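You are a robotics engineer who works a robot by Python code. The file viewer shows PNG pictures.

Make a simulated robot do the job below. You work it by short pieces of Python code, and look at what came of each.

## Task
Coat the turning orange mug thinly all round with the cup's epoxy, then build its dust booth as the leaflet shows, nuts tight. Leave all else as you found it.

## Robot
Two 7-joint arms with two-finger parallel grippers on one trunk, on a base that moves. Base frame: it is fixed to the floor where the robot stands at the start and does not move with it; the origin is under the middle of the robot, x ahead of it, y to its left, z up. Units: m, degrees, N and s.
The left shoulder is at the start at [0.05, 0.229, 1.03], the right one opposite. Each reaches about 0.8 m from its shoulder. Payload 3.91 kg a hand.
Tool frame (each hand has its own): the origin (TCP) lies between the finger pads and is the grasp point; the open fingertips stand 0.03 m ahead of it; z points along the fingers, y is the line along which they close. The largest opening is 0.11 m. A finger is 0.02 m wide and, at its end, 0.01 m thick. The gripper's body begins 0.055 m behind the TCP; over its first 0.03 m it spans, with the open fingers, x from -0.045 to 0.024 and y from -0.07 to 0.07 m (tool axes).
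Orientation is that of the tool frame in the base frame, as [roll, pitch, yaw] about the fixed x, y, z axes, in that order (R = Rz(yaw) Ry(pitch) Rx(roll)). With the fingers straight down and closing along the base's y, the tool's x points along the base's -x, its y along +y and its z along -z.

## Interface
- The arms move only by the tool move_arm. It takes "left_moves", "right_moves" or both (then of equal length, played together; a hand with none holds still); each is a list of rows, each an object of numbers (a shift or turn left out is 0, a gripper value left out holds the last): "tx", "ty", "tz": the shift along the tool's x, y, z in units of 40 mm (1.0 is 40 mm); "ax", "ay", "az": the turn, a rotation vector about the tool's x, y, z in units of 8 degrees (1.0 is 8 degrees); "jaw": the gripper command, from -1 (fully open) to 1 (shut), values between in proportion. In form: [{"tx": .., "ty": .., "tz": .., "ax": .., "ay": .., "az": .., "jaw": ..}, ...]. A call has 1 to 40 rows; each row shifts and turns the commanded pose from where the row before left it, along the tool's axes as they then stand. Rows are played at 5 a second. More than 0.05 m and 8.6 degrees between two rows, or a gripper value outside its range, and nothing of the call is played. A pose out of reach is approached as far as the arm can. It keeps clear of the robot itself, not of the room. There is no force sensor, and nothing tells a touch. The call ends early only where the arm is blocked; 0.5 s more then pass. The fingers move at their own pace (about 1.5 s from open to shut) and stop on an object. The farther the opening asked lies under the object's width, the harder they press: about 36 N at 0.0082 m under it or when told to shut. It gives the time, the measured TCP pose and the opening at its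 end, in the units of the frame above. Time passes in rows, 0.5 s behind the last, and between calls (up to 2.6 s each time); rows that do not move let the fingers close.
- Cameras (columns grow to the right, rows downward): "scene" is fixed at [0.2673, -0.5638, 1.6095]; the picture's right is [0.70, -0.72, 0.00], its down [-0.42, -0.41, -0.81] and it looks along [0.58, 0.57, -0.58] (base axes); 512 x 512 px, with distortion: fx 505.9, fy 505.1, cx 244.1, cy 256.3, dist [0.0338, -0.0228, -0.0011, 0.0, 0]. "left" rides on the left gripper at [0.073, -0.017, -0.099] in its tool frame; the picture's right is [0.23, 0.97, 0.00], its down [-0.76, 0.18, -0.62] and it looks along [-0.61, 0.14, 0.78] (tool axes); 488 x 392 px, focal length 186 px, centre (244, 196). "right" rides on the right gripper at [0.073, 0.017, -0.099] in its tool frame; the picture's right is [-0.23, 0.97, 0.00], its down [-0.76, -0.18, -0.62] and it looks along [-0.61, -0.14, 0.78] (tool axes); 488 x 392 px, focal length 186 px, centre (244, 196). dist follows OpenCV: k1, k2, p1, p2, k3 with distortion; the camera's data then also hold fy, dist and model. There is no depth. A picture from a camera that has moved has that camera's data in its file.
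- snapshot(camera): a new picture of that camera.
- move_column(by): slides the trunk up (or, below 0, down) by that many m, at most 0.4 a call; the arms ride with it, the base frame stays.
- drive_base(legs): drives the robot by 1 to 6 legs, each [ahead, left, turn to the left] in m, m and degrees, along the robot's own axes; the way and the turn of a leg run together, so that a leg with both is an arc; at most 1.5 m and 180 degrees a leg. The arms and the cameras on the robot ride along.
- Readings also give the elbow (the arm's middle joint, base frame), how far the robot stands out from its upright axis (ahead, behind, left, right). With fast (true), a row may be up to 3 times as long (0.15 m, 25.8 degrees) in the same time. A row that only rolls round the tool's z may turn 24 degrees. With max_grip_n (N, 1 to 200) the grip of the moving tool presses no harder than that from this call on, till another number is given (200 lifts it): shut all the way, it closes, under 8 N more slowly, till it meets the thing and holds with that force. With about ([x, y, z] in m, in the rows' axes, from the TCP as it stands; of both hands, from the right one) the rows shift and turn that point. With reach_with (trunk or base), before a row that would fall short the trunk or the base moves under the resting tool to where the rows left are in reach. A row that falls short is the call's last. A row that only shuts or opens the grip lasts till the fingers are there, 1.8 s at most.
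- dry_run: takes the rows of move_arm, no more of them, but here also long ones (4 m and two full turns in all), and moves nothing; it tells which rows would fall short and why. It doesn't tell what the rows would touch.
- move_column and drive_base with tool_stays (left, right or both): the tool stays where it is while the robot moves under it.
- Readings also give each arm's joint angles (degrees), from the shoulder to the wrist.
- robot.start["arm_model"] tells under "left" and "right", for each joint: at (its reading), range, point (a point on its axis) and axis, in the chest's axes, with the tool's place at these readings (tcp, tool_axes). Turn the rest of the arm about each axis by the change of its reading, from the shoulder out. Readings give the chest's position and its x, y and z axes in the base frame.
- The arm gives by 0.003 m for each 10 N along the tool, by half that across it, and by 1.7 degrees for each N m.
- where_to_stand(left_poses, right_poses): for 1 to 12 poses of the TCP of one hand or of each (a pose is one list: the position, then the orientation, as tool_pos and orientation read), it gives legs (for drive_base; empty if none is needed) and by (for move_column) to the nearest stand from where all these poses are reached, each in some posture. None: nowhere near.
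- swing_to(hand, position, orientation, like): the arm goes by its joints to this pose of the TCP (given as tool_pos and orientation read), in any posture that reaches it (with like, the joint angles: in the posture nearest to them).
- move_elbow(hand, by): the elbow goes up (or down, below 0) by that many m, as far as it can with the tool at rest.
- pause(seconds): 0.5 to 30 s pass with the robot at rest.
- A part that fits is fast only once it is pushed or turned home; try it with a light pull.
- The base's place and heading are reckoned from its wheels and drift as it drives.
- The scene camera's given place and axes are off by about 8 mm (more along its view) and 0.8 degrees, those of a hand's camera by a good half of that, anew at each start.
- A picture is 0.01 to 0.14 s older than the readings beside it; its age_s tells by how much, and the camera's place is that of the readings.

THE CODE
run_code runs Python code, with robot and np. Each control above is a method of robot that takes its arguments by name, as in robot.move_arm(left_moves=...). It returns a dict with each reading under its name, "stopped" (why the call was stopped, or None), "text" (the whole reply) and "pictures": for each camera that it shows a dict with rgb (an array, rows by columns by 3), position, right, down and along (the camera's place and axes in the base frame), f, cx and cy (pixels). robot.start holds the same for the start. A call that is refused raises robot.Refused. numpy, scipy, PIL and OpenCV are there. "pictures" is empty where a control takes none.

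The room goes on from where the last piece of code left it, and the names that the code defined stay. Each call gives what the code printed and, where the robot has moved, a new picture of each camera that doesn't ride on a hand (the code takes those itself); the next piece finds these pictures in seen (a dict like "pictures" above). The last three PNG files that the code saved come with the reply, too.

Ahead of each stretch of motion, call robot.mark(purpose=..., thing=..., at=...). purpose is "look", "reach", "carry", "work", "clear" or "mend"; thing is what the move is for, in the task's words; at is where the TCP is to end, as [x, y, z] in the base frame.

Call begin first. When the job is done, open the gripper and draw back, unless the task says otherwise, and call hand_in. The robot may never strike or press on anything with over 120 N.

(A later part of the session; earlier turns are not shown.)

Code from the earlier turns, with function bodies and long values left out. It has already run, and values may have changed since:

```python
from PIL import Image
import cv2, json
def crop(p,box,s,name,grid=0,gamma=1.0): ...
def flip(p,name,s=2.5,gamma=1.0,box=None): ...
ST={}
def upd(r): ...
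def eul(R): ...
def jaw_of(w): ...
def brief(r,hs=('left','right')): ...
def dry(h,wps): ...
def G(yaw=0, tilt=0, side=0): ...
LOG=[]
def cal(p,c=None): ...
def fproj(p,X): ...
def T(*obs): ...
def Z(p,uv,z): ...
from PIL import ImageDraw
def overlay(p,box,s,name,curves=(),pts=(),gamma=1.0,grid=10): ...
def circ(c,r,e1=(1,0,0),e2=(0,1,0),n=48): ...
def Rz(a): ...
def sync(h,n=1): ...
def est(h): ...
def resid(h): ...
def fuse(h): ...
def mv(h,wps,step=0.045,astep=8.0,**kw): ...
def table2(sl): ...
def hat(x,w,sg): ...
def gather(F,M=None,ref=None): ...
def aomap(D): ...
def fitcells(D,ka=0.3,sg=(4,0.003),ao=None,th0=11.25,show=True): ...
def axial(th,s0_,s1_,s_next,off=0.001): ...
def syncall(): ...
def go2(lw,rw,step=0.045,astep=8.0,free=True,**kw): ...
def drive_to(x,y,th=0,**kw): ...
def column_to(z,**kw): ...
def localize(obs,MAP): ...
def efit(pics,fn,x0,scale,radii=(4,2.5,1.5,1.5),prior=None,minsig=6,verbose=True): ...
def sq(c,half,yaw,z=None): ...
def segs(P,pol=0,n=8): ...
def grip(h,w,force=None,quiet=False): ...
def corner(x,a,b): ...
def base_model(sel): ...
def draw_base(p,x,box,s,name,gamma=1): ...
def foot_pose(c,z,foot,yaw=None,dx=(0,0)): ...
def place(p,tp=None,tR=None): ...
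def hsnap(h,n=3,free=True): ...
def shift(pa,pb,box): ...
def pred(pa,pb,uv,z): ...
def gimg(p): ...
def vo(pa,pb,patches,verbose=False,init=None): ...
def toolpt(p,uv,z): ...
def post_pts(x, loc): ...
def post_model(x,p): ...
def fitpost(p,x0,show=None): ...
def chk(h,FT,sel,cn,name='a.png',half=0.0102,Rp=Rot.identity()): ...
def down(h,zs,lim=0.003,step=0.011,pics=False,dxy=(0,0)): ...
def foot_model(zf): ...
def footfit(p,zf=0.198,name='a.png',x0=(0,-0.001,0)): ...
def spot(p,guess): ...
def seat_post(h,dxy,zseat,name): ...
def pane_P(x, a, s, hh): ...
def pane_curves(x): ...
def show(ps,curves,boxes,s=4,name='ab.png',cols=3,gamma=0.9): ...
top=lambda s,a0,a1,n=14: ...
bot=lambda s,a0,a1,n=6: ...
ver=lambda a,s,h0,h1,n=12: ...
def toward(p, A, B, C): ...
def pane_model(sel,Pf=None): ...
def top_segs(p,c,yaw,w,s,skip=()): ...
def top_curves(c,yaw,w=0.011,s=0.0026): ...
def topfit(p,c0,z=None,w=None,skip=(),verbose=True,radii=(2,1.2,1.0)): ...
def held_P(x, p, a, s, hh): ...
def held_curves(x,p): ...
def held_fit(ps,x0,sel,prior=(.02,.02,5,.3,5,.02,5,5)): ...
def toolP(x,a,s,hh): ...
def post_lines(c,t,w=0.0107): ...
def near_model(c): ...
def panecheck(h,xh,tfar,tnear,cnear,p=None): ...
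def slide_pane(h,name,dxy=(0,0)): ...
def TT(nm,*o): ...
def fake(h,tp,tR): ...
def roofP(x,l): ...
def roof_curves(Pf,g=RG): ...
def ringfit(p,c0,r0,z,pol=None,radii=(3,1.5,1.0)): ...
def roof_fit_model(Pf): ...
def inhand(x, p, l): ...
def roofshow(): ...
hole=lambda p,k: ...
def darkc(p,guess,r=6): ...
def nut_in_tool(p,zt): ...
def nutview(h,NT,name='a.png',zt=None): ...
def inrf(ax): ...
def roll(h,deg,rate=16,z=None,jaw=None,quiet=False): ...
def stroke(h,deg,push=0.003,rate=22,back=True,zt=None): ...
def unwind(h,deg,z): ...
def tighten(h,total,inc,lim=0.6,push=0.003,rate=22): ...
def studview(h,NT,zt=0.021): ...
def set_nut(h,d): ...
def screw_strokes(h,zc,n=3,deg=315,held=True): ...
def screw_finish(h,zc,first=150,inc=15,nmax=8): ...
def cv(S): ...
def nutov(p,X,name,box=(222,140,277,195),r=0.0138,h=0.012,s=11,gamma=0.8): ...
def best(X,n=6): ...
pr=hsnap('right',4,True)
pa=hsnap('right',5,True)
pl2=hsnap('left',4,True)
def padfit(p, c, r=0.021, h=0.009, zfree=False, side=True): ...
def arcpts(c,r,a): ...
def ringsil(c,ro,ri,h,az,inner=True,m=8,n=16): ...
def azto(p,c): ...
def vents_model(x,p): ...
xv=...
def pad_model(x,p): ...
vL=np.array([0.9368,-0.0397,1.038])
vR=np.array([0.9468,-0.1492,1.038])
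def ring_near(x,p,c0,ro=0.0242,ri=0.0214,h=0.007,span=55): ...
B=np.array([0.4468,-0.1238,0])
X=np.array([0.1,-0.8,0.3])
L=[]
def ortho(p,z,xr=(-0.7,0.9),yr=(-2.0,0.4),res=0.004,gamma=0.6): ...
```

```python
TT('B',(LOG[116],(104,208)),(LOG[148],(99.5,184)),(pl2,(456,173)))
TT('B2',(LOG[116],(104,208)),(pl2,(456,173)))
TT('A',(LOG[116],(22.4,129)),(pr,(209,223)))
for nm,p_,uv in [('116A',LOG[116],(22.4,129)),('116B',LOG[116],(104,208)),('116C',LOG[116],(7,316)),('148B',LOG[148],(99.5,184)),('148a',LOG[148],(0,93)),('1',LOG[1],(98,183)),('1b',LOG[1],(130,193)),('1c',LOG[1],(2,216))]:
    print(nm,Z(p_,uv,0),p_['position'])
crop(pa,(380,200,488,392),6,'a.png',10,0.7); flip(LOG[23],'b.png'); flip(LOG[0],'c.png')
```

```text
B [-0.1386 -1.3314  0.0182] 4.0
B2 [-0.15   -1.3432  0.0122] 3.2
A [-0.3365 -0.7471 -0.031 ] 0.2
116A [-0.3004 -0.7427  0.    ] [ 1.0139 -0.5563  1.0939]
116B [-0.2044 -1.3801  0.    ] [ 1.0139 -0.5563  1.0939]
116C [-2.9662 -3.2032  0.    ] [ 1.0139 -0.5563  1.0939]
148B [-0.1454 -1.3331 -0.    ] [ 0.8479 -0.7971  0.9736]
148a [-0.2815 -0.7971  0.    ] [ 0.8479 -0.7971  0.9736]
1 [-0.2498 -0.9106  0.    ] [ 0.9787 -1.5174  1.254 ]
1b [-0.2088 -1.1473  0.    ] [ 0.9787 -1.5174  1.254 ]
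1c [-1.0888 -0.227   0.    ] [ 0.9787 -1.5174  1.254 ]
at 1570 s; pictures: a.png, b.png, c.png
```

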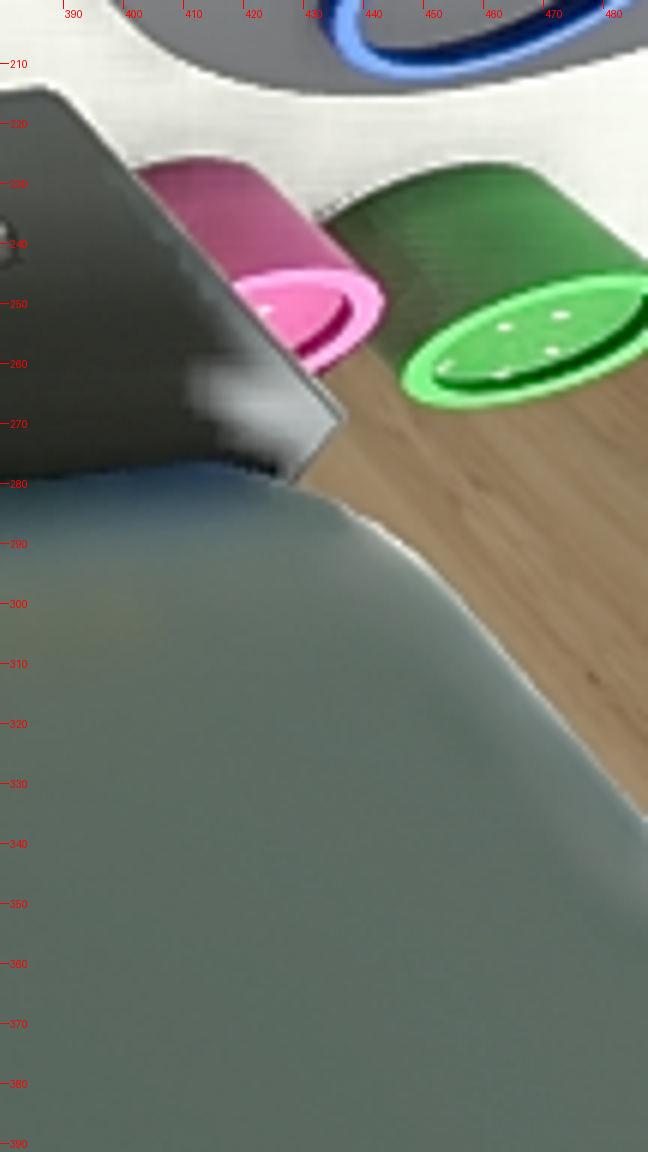

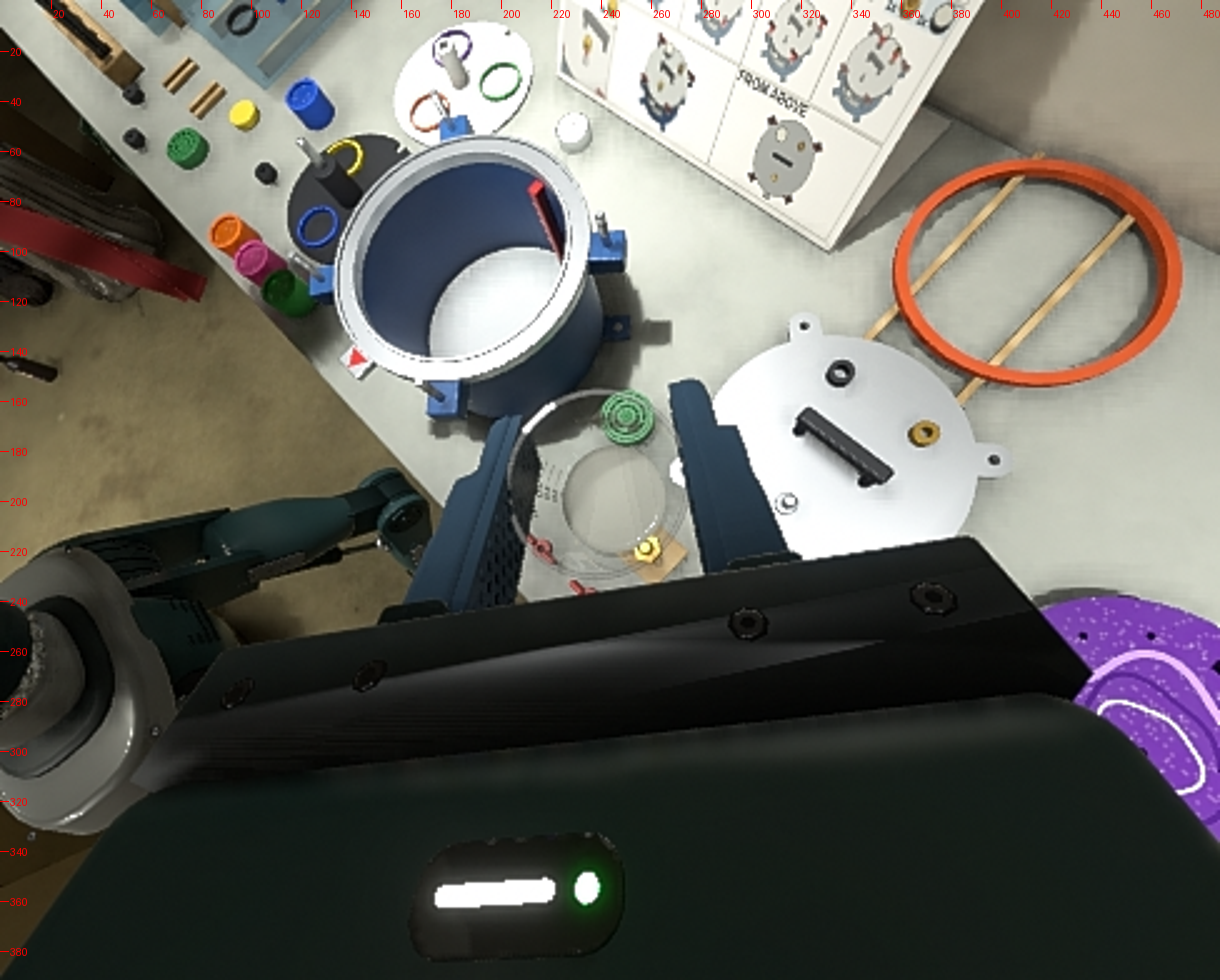

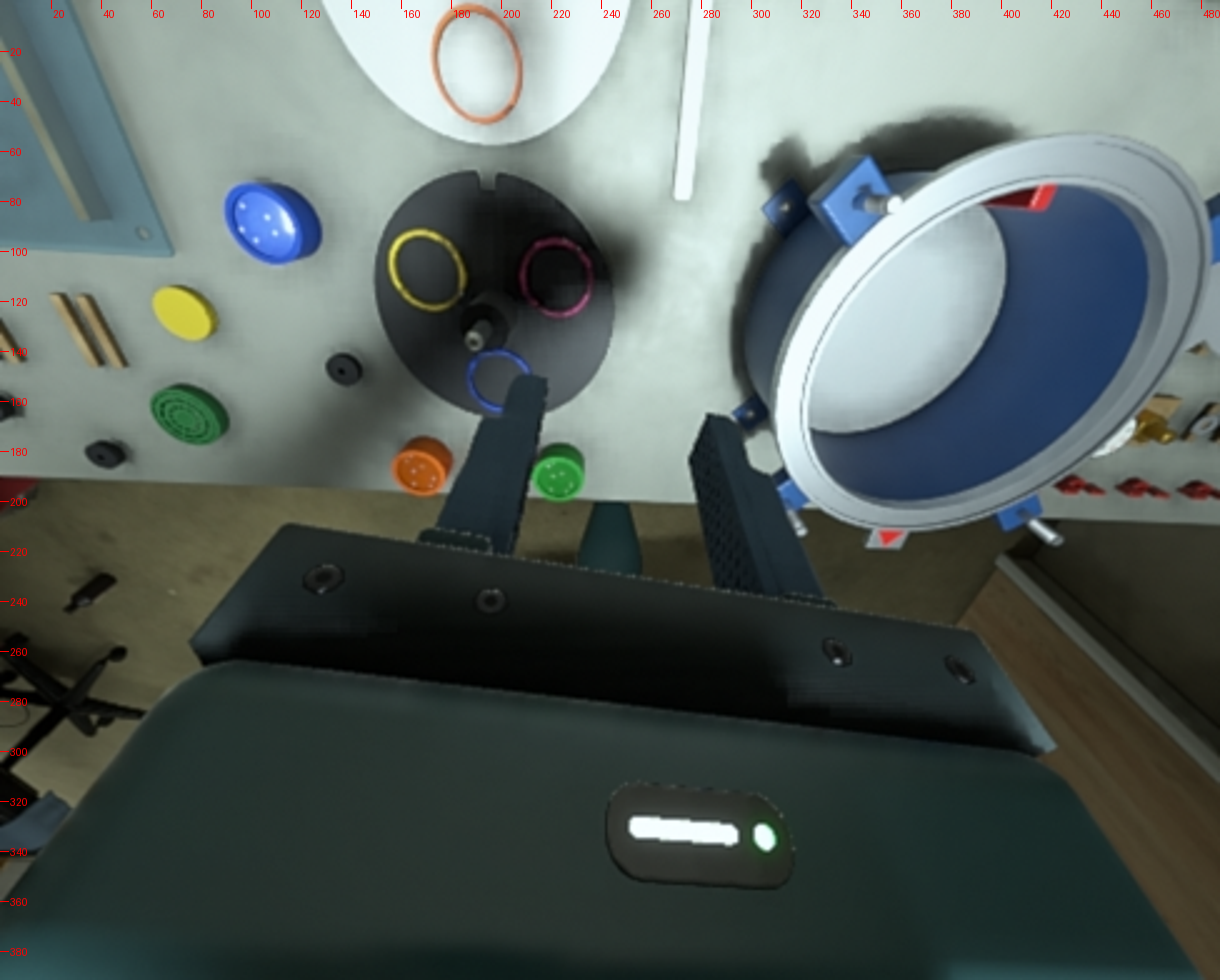

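```python
def arc_to(x,y,th,**kw):
    X,Y,T_=ST['robot x, y, heading']; a=np.radians(th-T_); d=Rz(-T_-np.degrees(a)/2).apply([x-X,y-Y,0]); k=1/np.sinc(a/2/np.pi)
    r=upd(robot.drive_base(legs=[[float(d[0]*k),float(d[1]*k),float(th-T_)]],**kw)); brief(r); syncall()
    if r['stopped']: print(r['text'][:400])
    return r
robot.mark(purpose='reach',thing='second yellow pad',at=[1.256,-0.479,0.833])
r=arc_to(0.475,-0.30,30)
print(ST['robot x, y, heading'],ST['chest position'],est('right')[0],eul(est('right')[1]))
p13=hsnap('right',5,True); flip(p13,'a.png')
```

```text
t=1572.4 stop=None base=[0.479, -0.2964, 31.4] cz=1.154
  left [0.5697, 0.2031, 1.1587] [179.6, -0.1, 10.3] open=0.04 q=[135.4, 77.2, -102.7, 110.9, -67.9, 115.4, 16.8] elb=[0.3031, 0.2129, 1.2127]
  right [0.8883, -0.0379, 1.1289] [179.9, 0.1, 50.6] open=0.0599 q=[110.9, 7.8, -89.9, 70.6, -71.3, 99.6, 45.1] elb=[0.899, -0.335, 1.2634]
[0.479, -0.2964, 31.4] [0.4768, -0.2947, 1.154] [ 0.8883 -0.0379  1.1289] [np.float64(179.9), np.float64(0.1), np.float64(50.6)]
at 1573 s; pictures: scene, a.png
```

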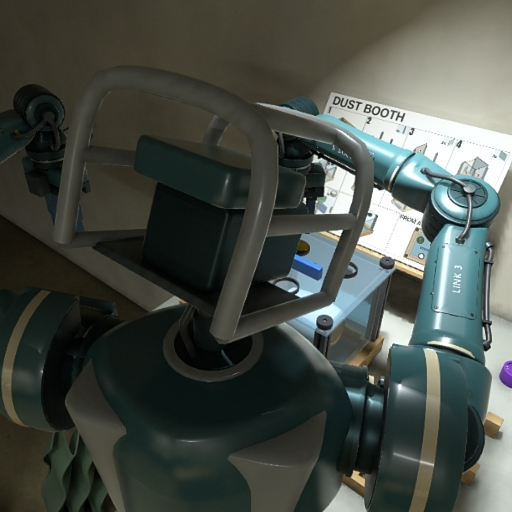

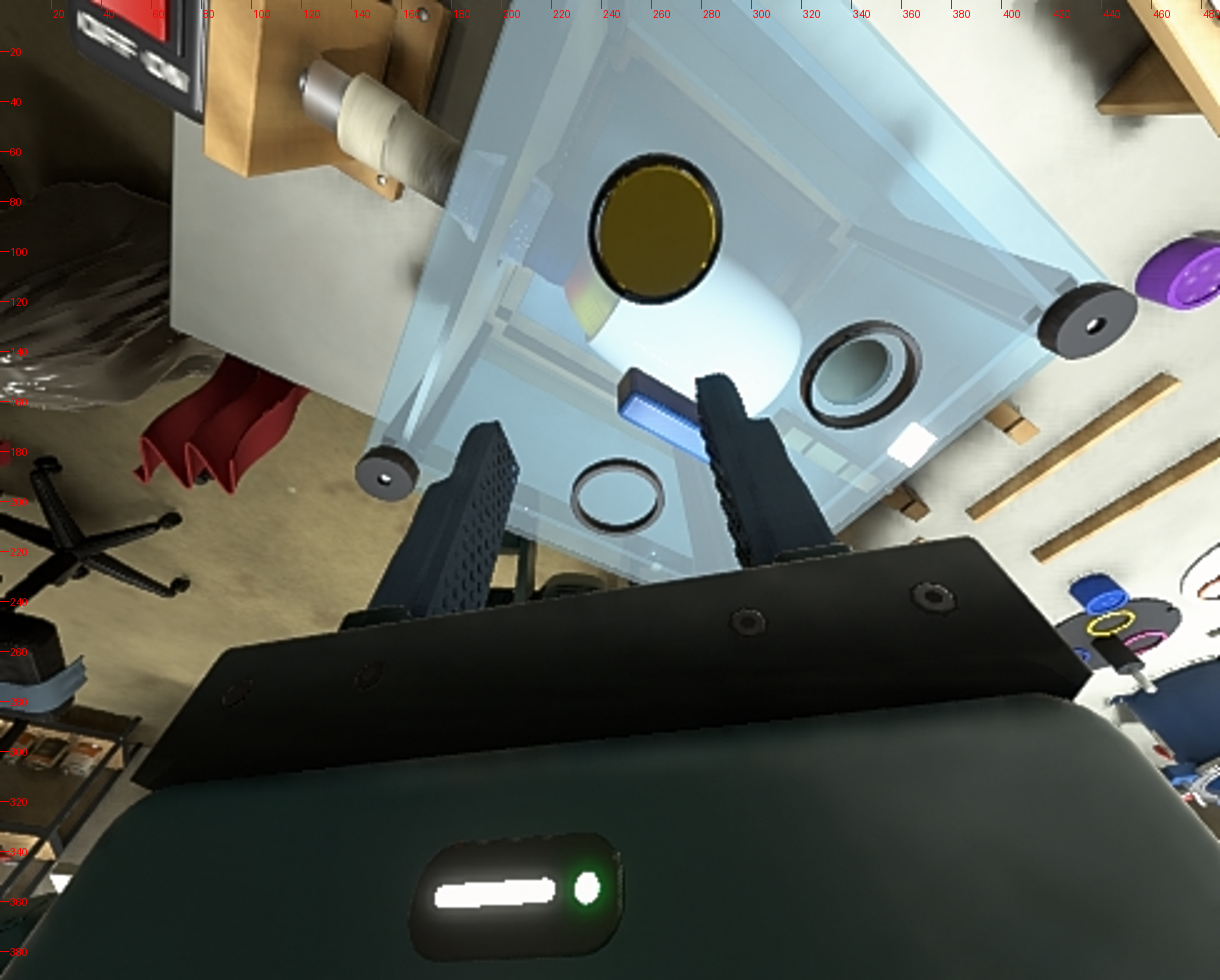

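```python
print(Z(p13,(261.8,91),1.038),Z(p13,(345,150),1.038),Z(p13,(246.5,198.5),1.038),Z(p13,(437.7,129.3),1.043),Z(p13,(153.3,190.7),1.043))
a_,b_=Z(p13,(261.8,93),1.038),Z(p13,(346,151),1.038)
def vents_model2(x,p,rings=(0,1)):
    out=[]
    for s,c0 in ((1,vL),(-1,vR)):
        c=np.array([x[0],x[1],x[3]])+Rz(x[2]).apply([0,s*0.055,0]); out+=ringsil(c,0.0242,0.0214,0.007,azto(p,c0),inner=(s<0))
    return out
xv2=efit([p13],vents_model2,[*((a_+b_)/2)[:2],5.2,1.038],[1e-3,1e-3,0.3,1e-3],radii=(4,2,1.5,1.0))
overlay(p13,(220,50,380,185),7,'a.png',vents_model2(xv2,p13),grid=10)
# drift: old frame -> new frame
def newf(P): P=np.array(P,float); return np.r_[(np.array([xv2[0],xv2[1],0])+Rz(xv2[2]-xv[2]).apply([P[0]-xv[0],P[1]-xv[1],0]))[:2],P[2]]
c2=newf([1.2645,-0.4795,0.805]); print(c2,newf([1.157,-0.451,0.83]),Z(p13,(478,111),0.83))
for tau in (20,24):
    R2=G(0,tau); z2=R2.apply([0,0,1]); t2=c2-0.027*z2+np.array([0,0,0.003]); print(tau,t2)
    dry('right',[((0.93,-0.25,1.14),G(35,5)),((1.05,-0.44,1.09),G(10,15)),((1.17,-0.48,0.98),R2),(t2-0.06*z2,R2),(t2,R2)])
```

```text
[ 0.9374 -0.0252  1.038 ] [ 0.9494 -0.1346  1.038 ] [ 0.8306 -0.0909  1.038 ] [ 1.0182 -0.1851  1.043 ] [0.7743 0.011  1.043 ]
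efit [ 0.9414 -0.0813  6.2806  1.0384] n 94 med|r| 0.09
[ 1.2714 -0.4601  0.805 ] [ 1.1634 -0.4337  0.83  ] [ 1.16   -0.4309  0.83  ]
20 [ 1.2622 -0.4601  0.8334]
every row is in reach
24 [ 1.2605 -0.4601  0.8327]
every row is in reach
at 1576 s; pictures: scene, a.png
```

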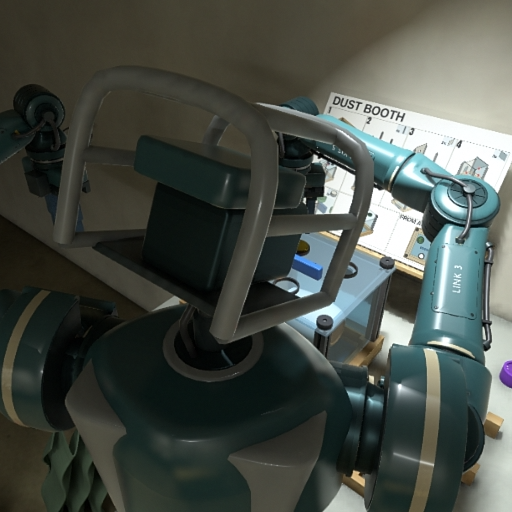

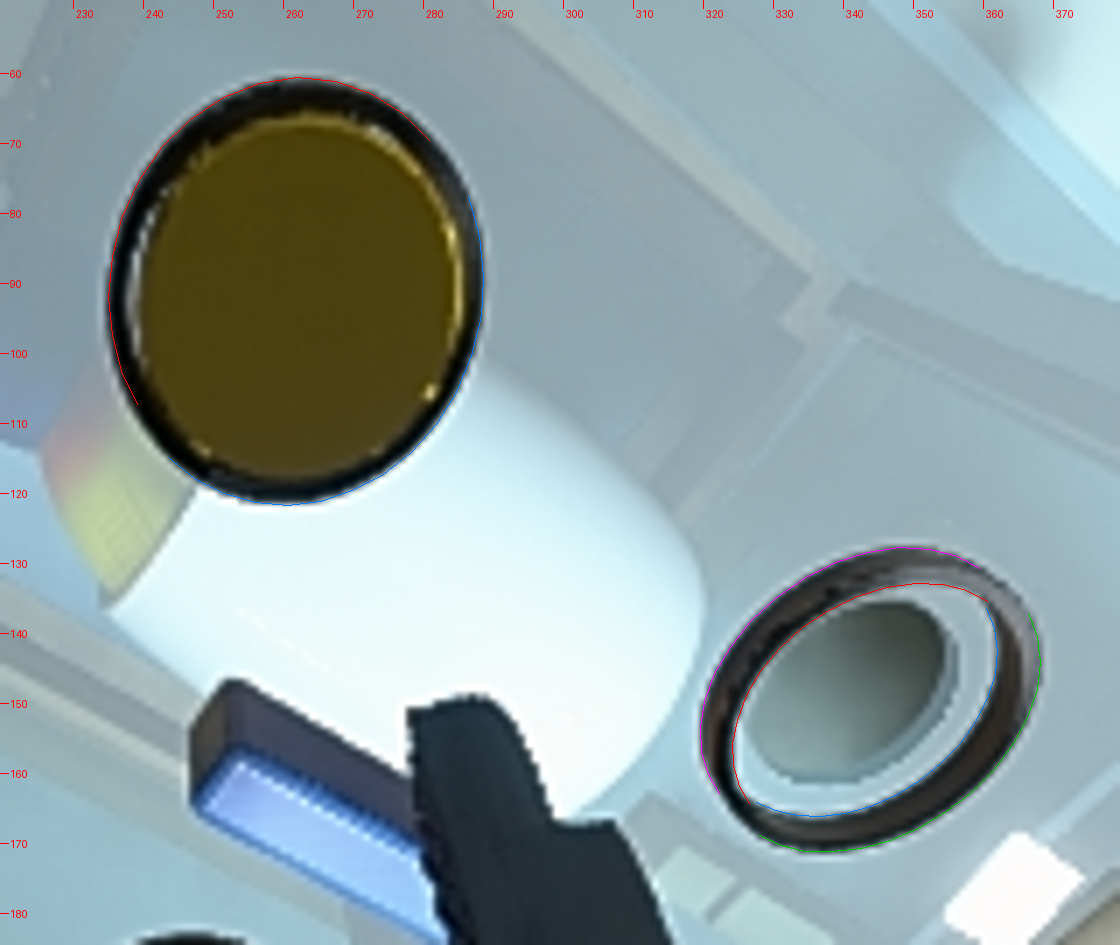

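```python
vL=np.array([xv2[0],xv2[1],1.0382])+Rz(xv2[2]).apply([0,0.055,0]); vR=np.array([xv2[0],xv2[1],1.0382])+Rz(xv2[2]).apply([0,-0.055,0]); print(vL,vR)
R2=G(0,22); z2=R2.apply([0,0,1]); c2=np.array([1.2695,-0.459,0.805]); t2=c2-0.027*z2+np.array([0,0,0.003])
robot.mark(purpose='reach',thing='second yellow pad',at=list(map(float,t2)))
h2=t2-0.055*z2
mv('right',[((0.93,-0.24,1.14),G(35,5)),((1.05,-0.43,1.09),G(10,15)),((1.19,-0.459,0.97),R2,jaw_of(0.058)),(h2-0.01*z2,R2,None,0.025),(h2,R2,None,0.01),(h2,R2)])
p14=hsnap('right',6,True); flip(p14,'b.png')
def pad_full(x,p,c0): return ringsil([x[0],x[1],x[2]],0.02075,0,0.0105,azto(p,c0),inner=False,m=8)
g=p14['rgb'].astype(int); m=((g[...,0]-g[...,2])>50)&((g[...,1]-g[...,2])>40); m[230:]=0; m[:,:190]=0; m[:,300:]=0; vv,uu=np.nonzero(m); c=Z(p14,(uu.mean(),vv.mean()),0.805); print(c)
xq=efit([p14],lambda x,p:pad_full(x,p,c),[c[0],c[1],0.8103],[1e-3]*3,radii=(3,1.5,1),prior=[0.02,0.02,1.0])
overlay(p14,(190,105,290,195),10,'a.png',pad_full(xq,p14,c),grid=10)
```

```text
[ 0.9354 -0.0266  1.0382] [ 0.9474 -0.136   1.0382]
t=1581.1 right at [ 1.2388 -0.459   0.884 ] res mm [ 1.3 -1.1 -1.1] deg [0.2 0.1 0.3] open 0.0578 q [86.6, 61.3, -103.6, 64.1, -98.3, 56.4, 39.3]
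[ 1.2694 -0.461   0.805 ]
efit [ 1.2685 -0.4613  0.8104] n 33 med|r| 0.19
at 1582 s; pictures: scene, b.png, a.png
```

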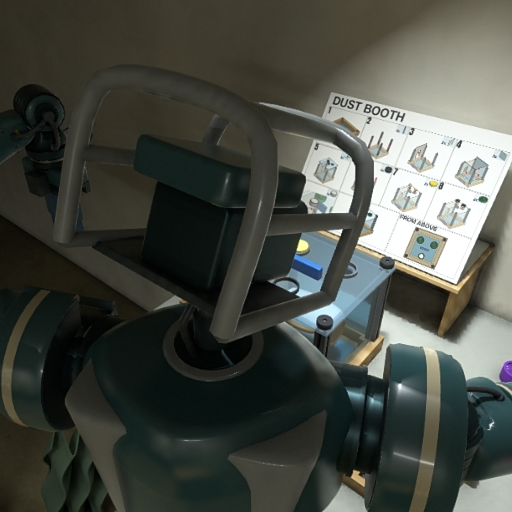

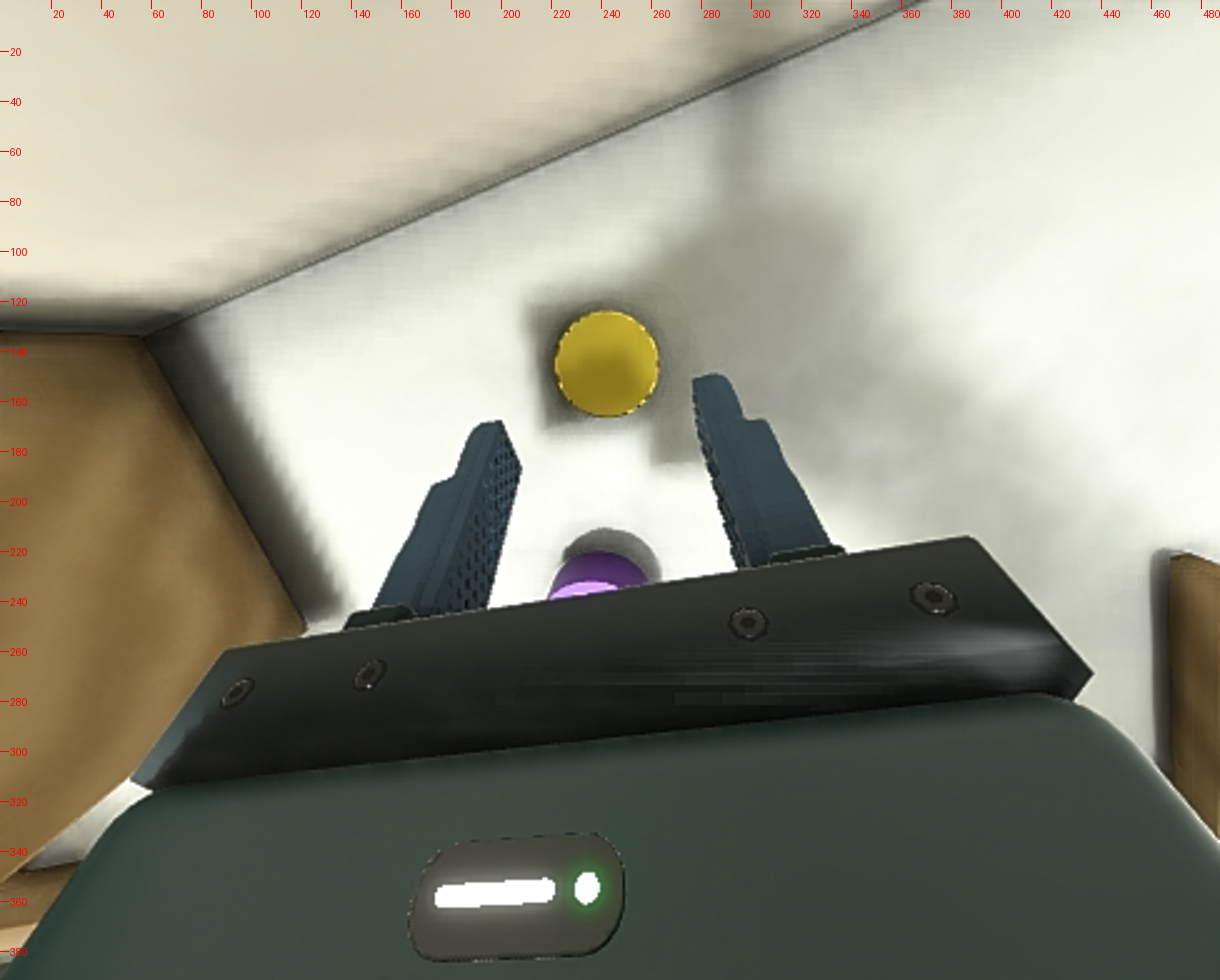

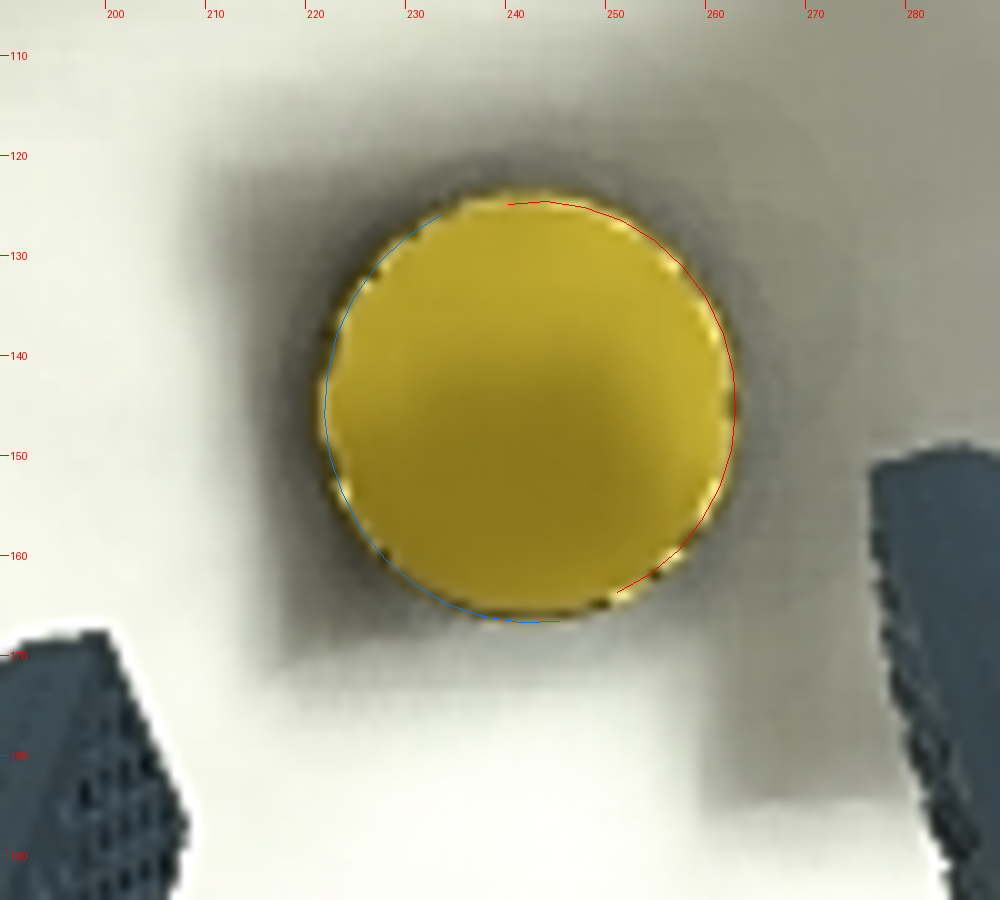

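```python
t2=np.array([1.2632,-0.4610,0.8336])
robot.mark(purpose='reach',thing='second yellow pad',at=list(map(float,t2)))
r=mv('right',[(t2-0.01*z2,R2,jaw_of(0.054),0.018),(t2,R2,None,0.005)],free=False)
p15=hsnap('right',4,False)
if abs(resid('right')[0][2])<0.003 and not r['stopped']: grip('right',None,15)
p16=hsnap('right',6,False); c=np.array([1.269,-0.461,0.81])
xq=efit([p15],lambda x,p:pad_full(x,p,c),[c[0],c[1],0.8103],[1e-3]*3,radii=(3,1.5,1),prior=[0.02,0.02,0.1]); print(p15['tp'])
xq=efit([p16],lambda x,p:pad_full(x,p,c),[c[0],c[1],0.8103],[1e-3]*3,radii=(3,1.5,1),prior=[0.02,0.02,0.1]); print(p16['tp'])
overlay(p16,(190,120,290,210),10,'a.png',pad_full(xq,p16,c),grid=10)
```

```text
t=1583.8 right at [ 1.2632 -0.461   0.8336] res mm [-1.3  1.1  0.7] deg [-0.  -0.2  0.3] open 0.054 q [78.9, 53.9, -102.1, 49.7, -93.3, 50.3, 32.2]
t=1586.0 right grip open 0.0401 res mm [-1.7  0.1  1.8] deg [-0.  -0.1 -0.3]
efit [ 1.2686 -0.4598  0.8094] n 33 med|r| 0.22
[ 1.2619 -0.4599  0.8343]
efit [ 1.2685 -0.4615  0.8119] n 33 med|r| 0.26
[ 1.2615 -0.4609  0.8354]
at 1587 s; pictures: scene, a.png
```

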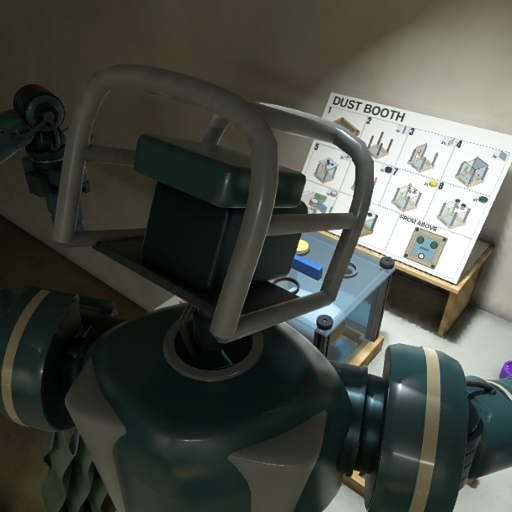

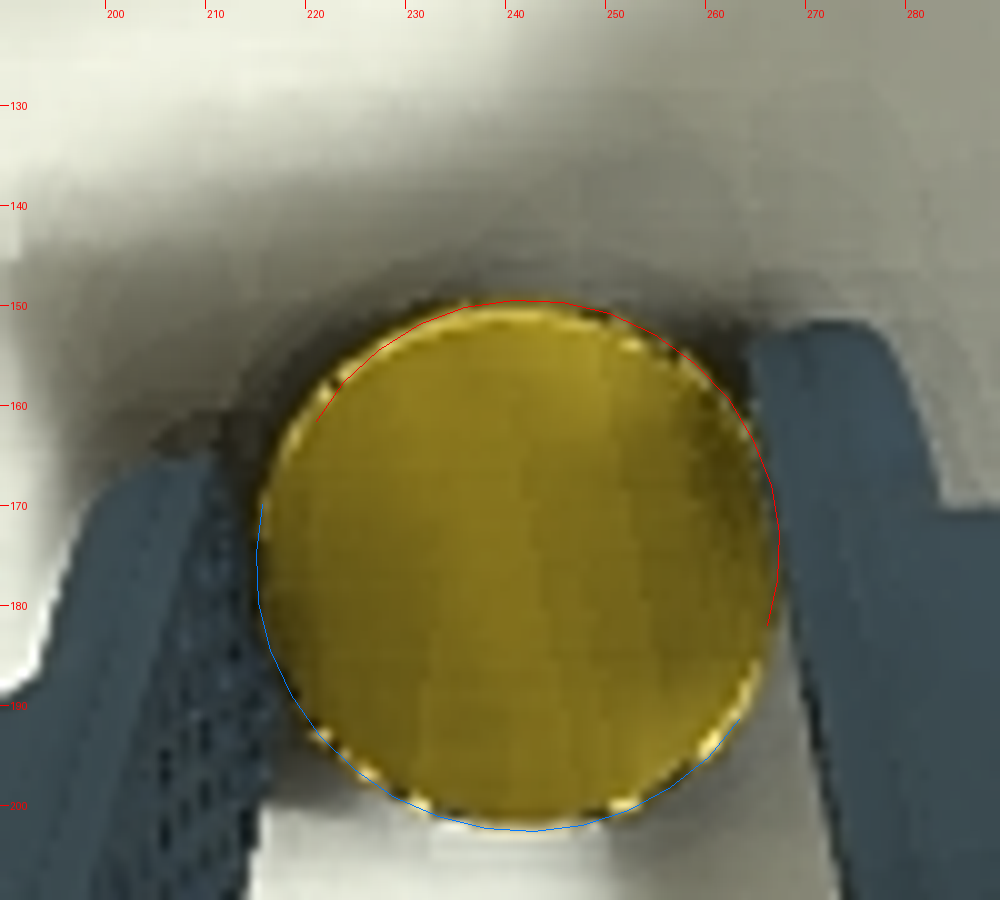

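```python
PT2=p16['tR'].inv().apply(np.array([1.2685,-0.4613,0.8112])-p16['tp']); print(PT2)
R3=G(30,22)
t3=vR+np.array([0,0,0.0105+0.007])-R3.apply(PT2); print(t3)
robot.mark(purpose='carry',thing='second yellow pad to the right vent',at=list(map(float,t3-np.array([0,0,0.009]))))
sync('right')
mv('right',[(t2+np.array([-0.004,0,0.02]),R2,None,0.01),((1.215,-0.46,0.94),R2,None,0.035),((1.09,-0.43,1.06),G(10,22)),((0.99,-0.30,1.115),G(22,22)),(t3+np.array([0.003,-0.03,0.025]),R3),(t3+np.array([0,-0.003,0.008]),R3,None,0.015),(t3,R3,None,0.005),(t3,R3)])
p17=hsnap('right',8,True); ax=p17['tp']+p17['tR'].apply(PT2)
xq=efit([p17],lambda x,p:[circ([x[0],x[1],ax[2]],x[2],n=40)],[ax[0],ax[1],0.0205],[1e-3]*3,radii=(2,1.5,1))
xr=efit([p17],lambda x,p:[circ([x[0],x[1],1.0382],0.0242,n=40)],vR[:2],[1e-3]*2,radii=(2.5,1.5,1)); print('ring-pad',(xr-xq[:2])*1000,ax)
overlay(p17,(195,130,290,220),12,'a.png',[circ([xq[0],xq[1],ax[2]],xq[2]),circ([xr[0],xr[1],1.0382],0.0242)],grid=10)
```

```text
[-0.0026  0.0004  0.0251]
[ 0.9412 -0.1391  1.0799]
t=1592.0 right at [ 0.9412 -0.1391  1.0799] res mm [-0.3  0.  -1.5] deg [-0.   0.2  0.1] open 0.0401 q [109.1, 34.7, -93.8, 108.3, -94.0, 85.8, 75.0]
efit [ 0.948  -0.1365  0.0212] n 43 med|r| 0.33
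efit [ 0.9465 -0.1358] n 37 med|r| 0.52
ring-pad [-1.4333  0.6516] [ 0.9472 -0.1359  1.0549]
at 1594 s; pictures: scene, a.png
```

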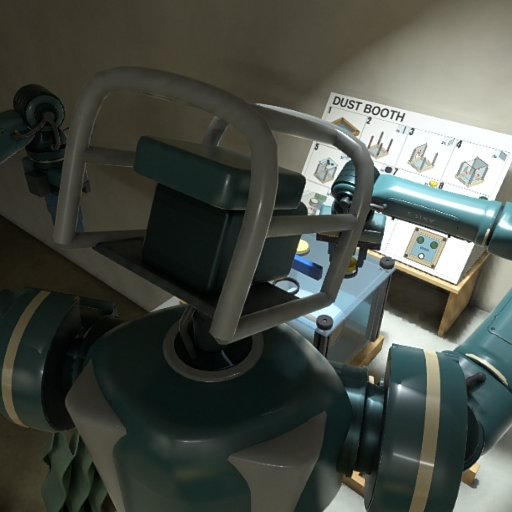

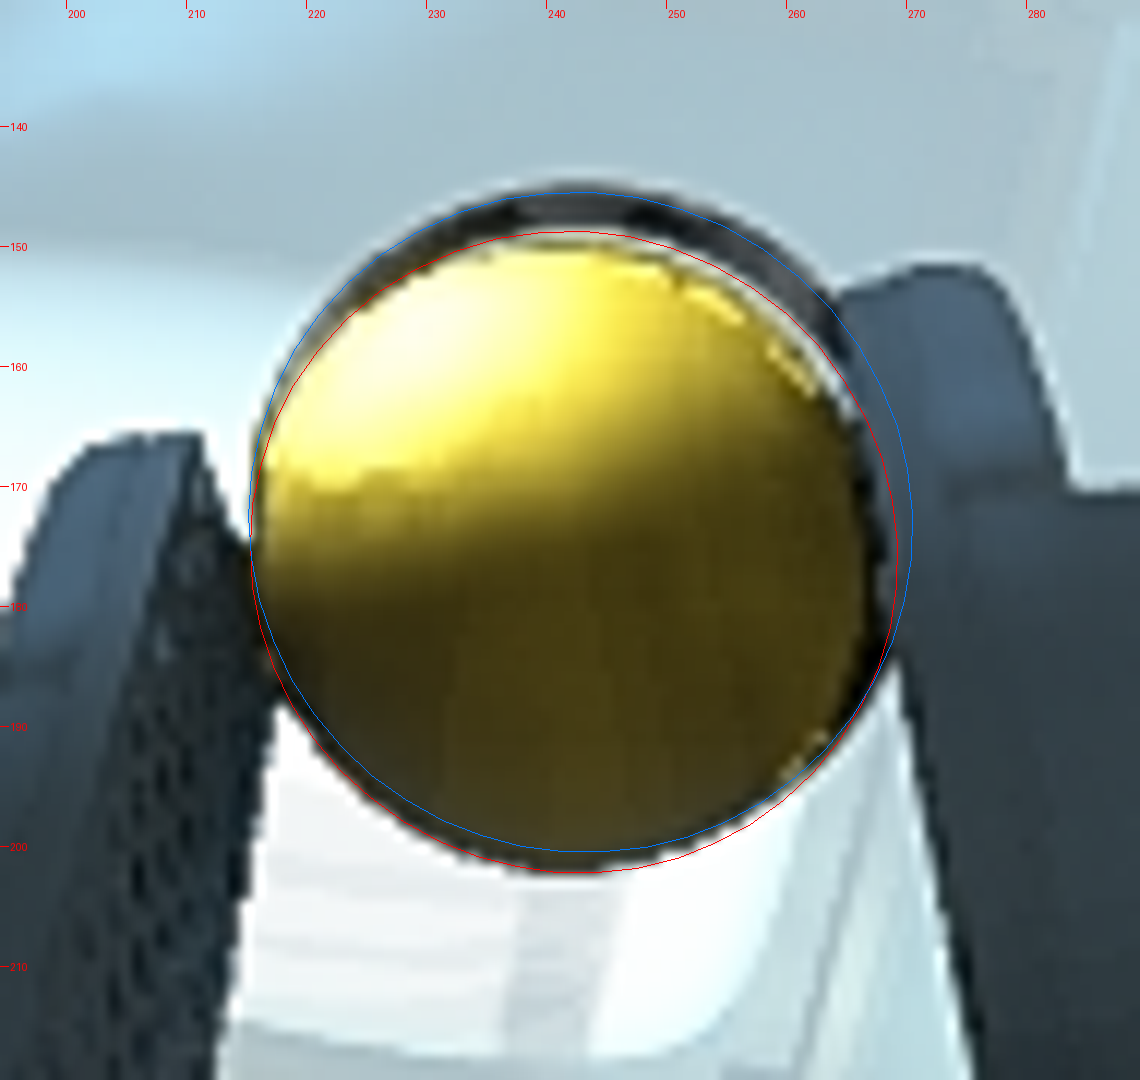

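```python
def ring_arc(x,p,c0,a0,a1,ro=0.0242,h=0.007):
    a=np.radians(np.linspace(a0,a1,24)); c=np.array([x[0],x[1],c0[2]-h]); return [arcpts(c,ro,a)]
print(np.degrees(azto(p17,vR)),p17['position'])
xr=efit([p17],lambda x,p:ring_arc(x,p,vR,-32,95),vR[:2],[1e-3]*2,radii=(1.5,1,1)); print('ring-pad',(xr-ax[:2])*1000)
overlay(p17,(195,130,290,220),12,'a.png',ring_arc(xr,p17,vR,-32,95)+[circ([xr[0],xr[1],1.0382],0.0214),circ(ax,0.0205),circ([xr[0],xr[1],1.0382],0.0242)],grid=10)
```

```text
-4.648273392221828 [ 0.9767 -0.1383  1.1979]
efit [ 0.9468 -0.1357] n 25 med|r| 0.21
ring-pad [-0.433   0.2312]
at 1594 s; pictures: a.png
```

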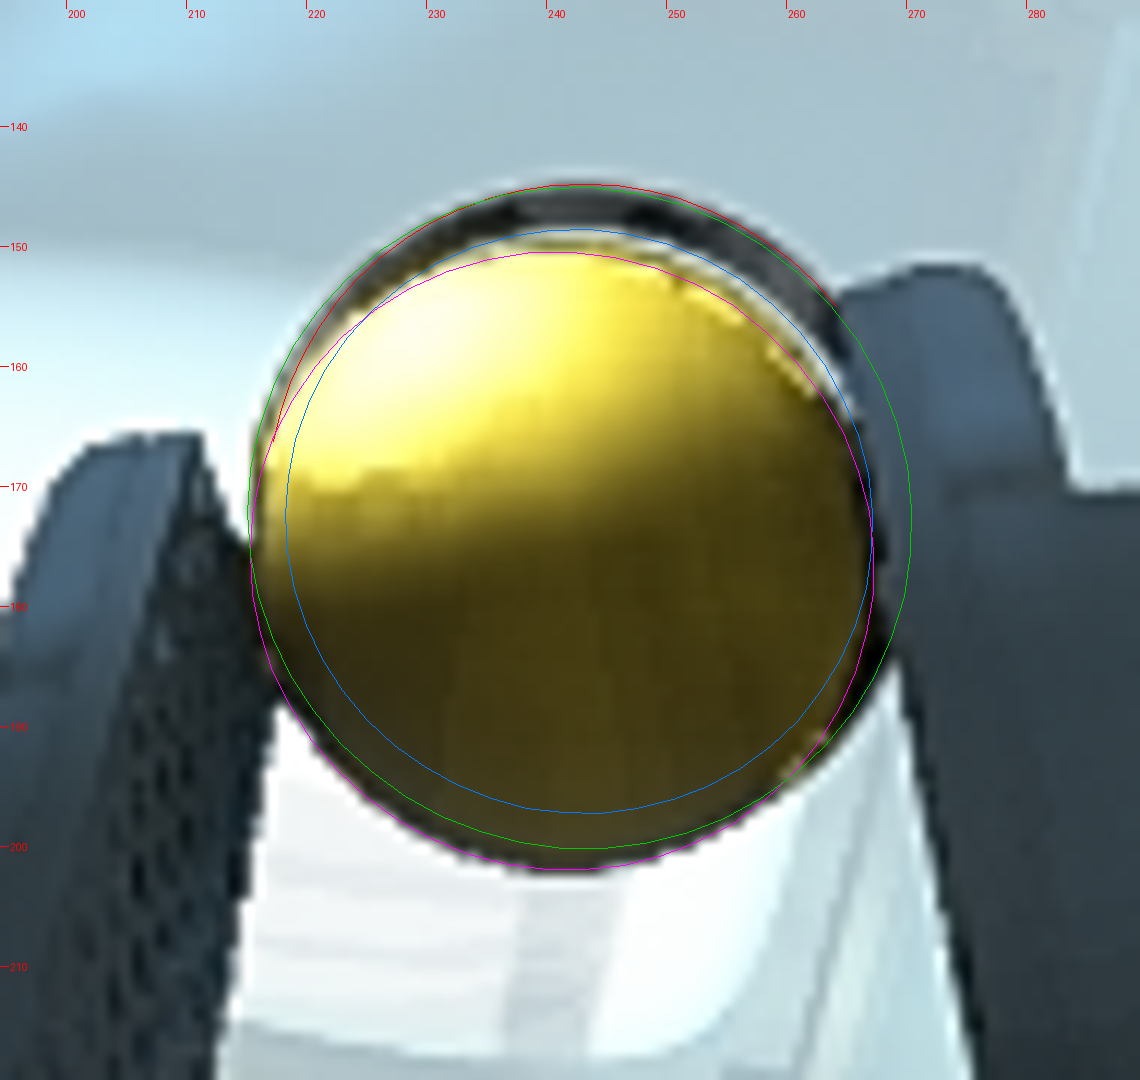

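```python
p0,R0=est('right'); q=p0+np.array([-0.0004,0.0001,0])
robot.mark(purpose='carry',thing='second yellow pad into the right vent',at=[float(q[0]),float(q[1]),1.069])
mv('right',[(np.r_[q[:2],1.075],None,None,0.003),(np.r_[q[:2],1.0685],None,None,0.0022)],free=False)
p18=hsnap('right',6,False); ax=p18['tp']+p18['tR'].apply(PT2); print(ax)
xr=efit([p18],lambda x,p:ring_arc(x,p,vR,-32,95),vR[:2],[1e-3]*2,radii=(2,1,1)); print('ring-pad',(xr-ax[:2])*1000)
overlay(p18,(195,130,290,220),12,'a.png',[circ([xr[0],xr[1],1.0382],0.0242),circ(ax,0.0205)],grid=10)
```

```text
t=1595.0 right at [ 0.9407 -0.139   1.0685] res mm [ 0.  -0.7  1.5] deg [ 0.2 -0.2  0.1] open 0.0401 q [108.4, 34.8, -94.3, 108.9, -95.1, 85.2, 75.6]
[ 0.947  -0.1364  1.0458]
efit [ 0.9467 -0.1366] n 25 med|r| 0.12
ring-pad [-0.2462 -0.1794]
at 1596 s; pictures: scene, a.png
```

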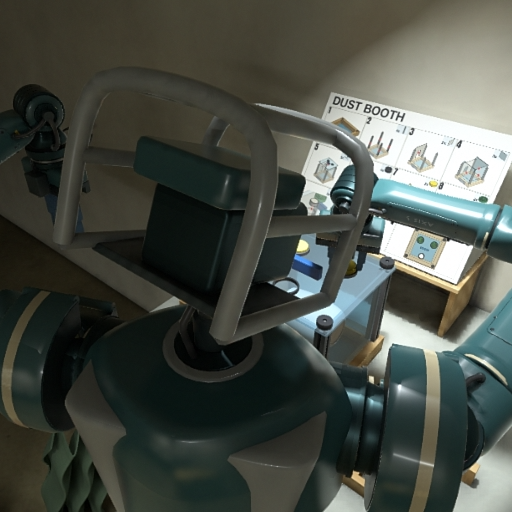

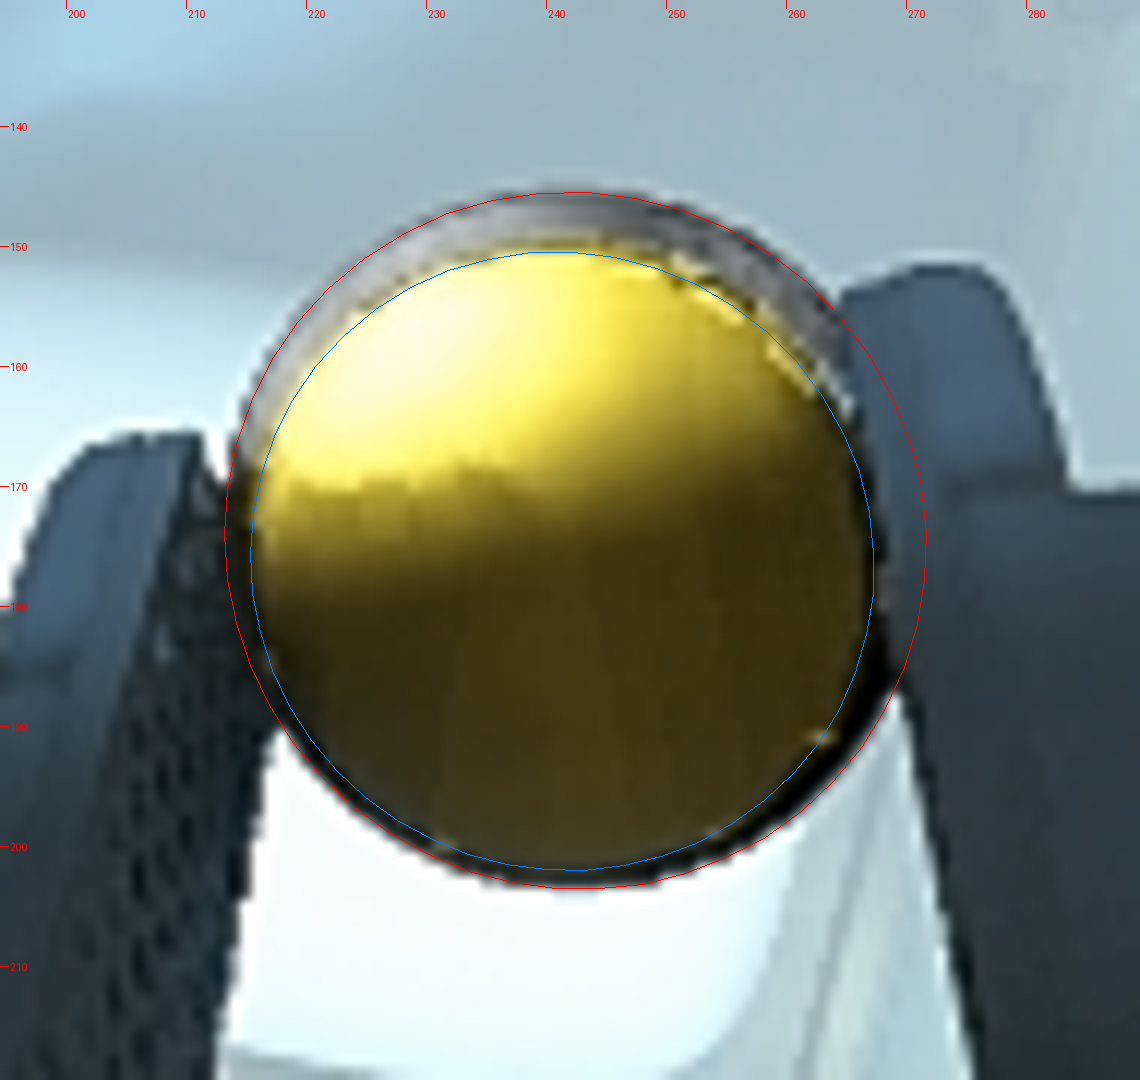

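```python
robot.mark(purpose='clear',thing='second yellow pad',at=[0.947,-0.136,1.08])
p0,R0=est('right')
mv('right',[(np.r_[p0[:2],1.0705],None),(np.r_[p0[:2],1.0705],None,jaw_of(0.048)),(np.r_[p0[:2],1.0705],None),(np.r_[p0[:2],1.0705],None),(np.r_[p0[:2],1.076],None),((0.9468,-0.1362,1.080),G(25,0))],free=False)
p19=hsnap('right',6,True)
xr=efit([p19],lambda x,p:ringsil([x[0],x[1],1.0382],0.0242,0,0.007,azto(p,vR),inner=False),vR[:2],[1e-3]*2,radii=(2.5,1.5,1))
overlay(p19,(195,115,285,205),12,'a.png',[circ([xr[0],xr[1],1.0382],0.0242),circ([xr[0],xr[1],1.0415],0.0205)],grid=10)
```

```text
t=1598.7 right at [ 0.9468 -0.1362  1.08  ] res mm [-0.4  0.7 -0.4] deg [-0.2 -0.1  0.2] open 0.0484 q [106.3, 28.2, -91.6, 88.5, -75.8, 96.7, 67.1]
efit [ 0.9477 -0.1364] n 32 med|r| 0.05
at 1600 s; pictures: scene, a.png
```

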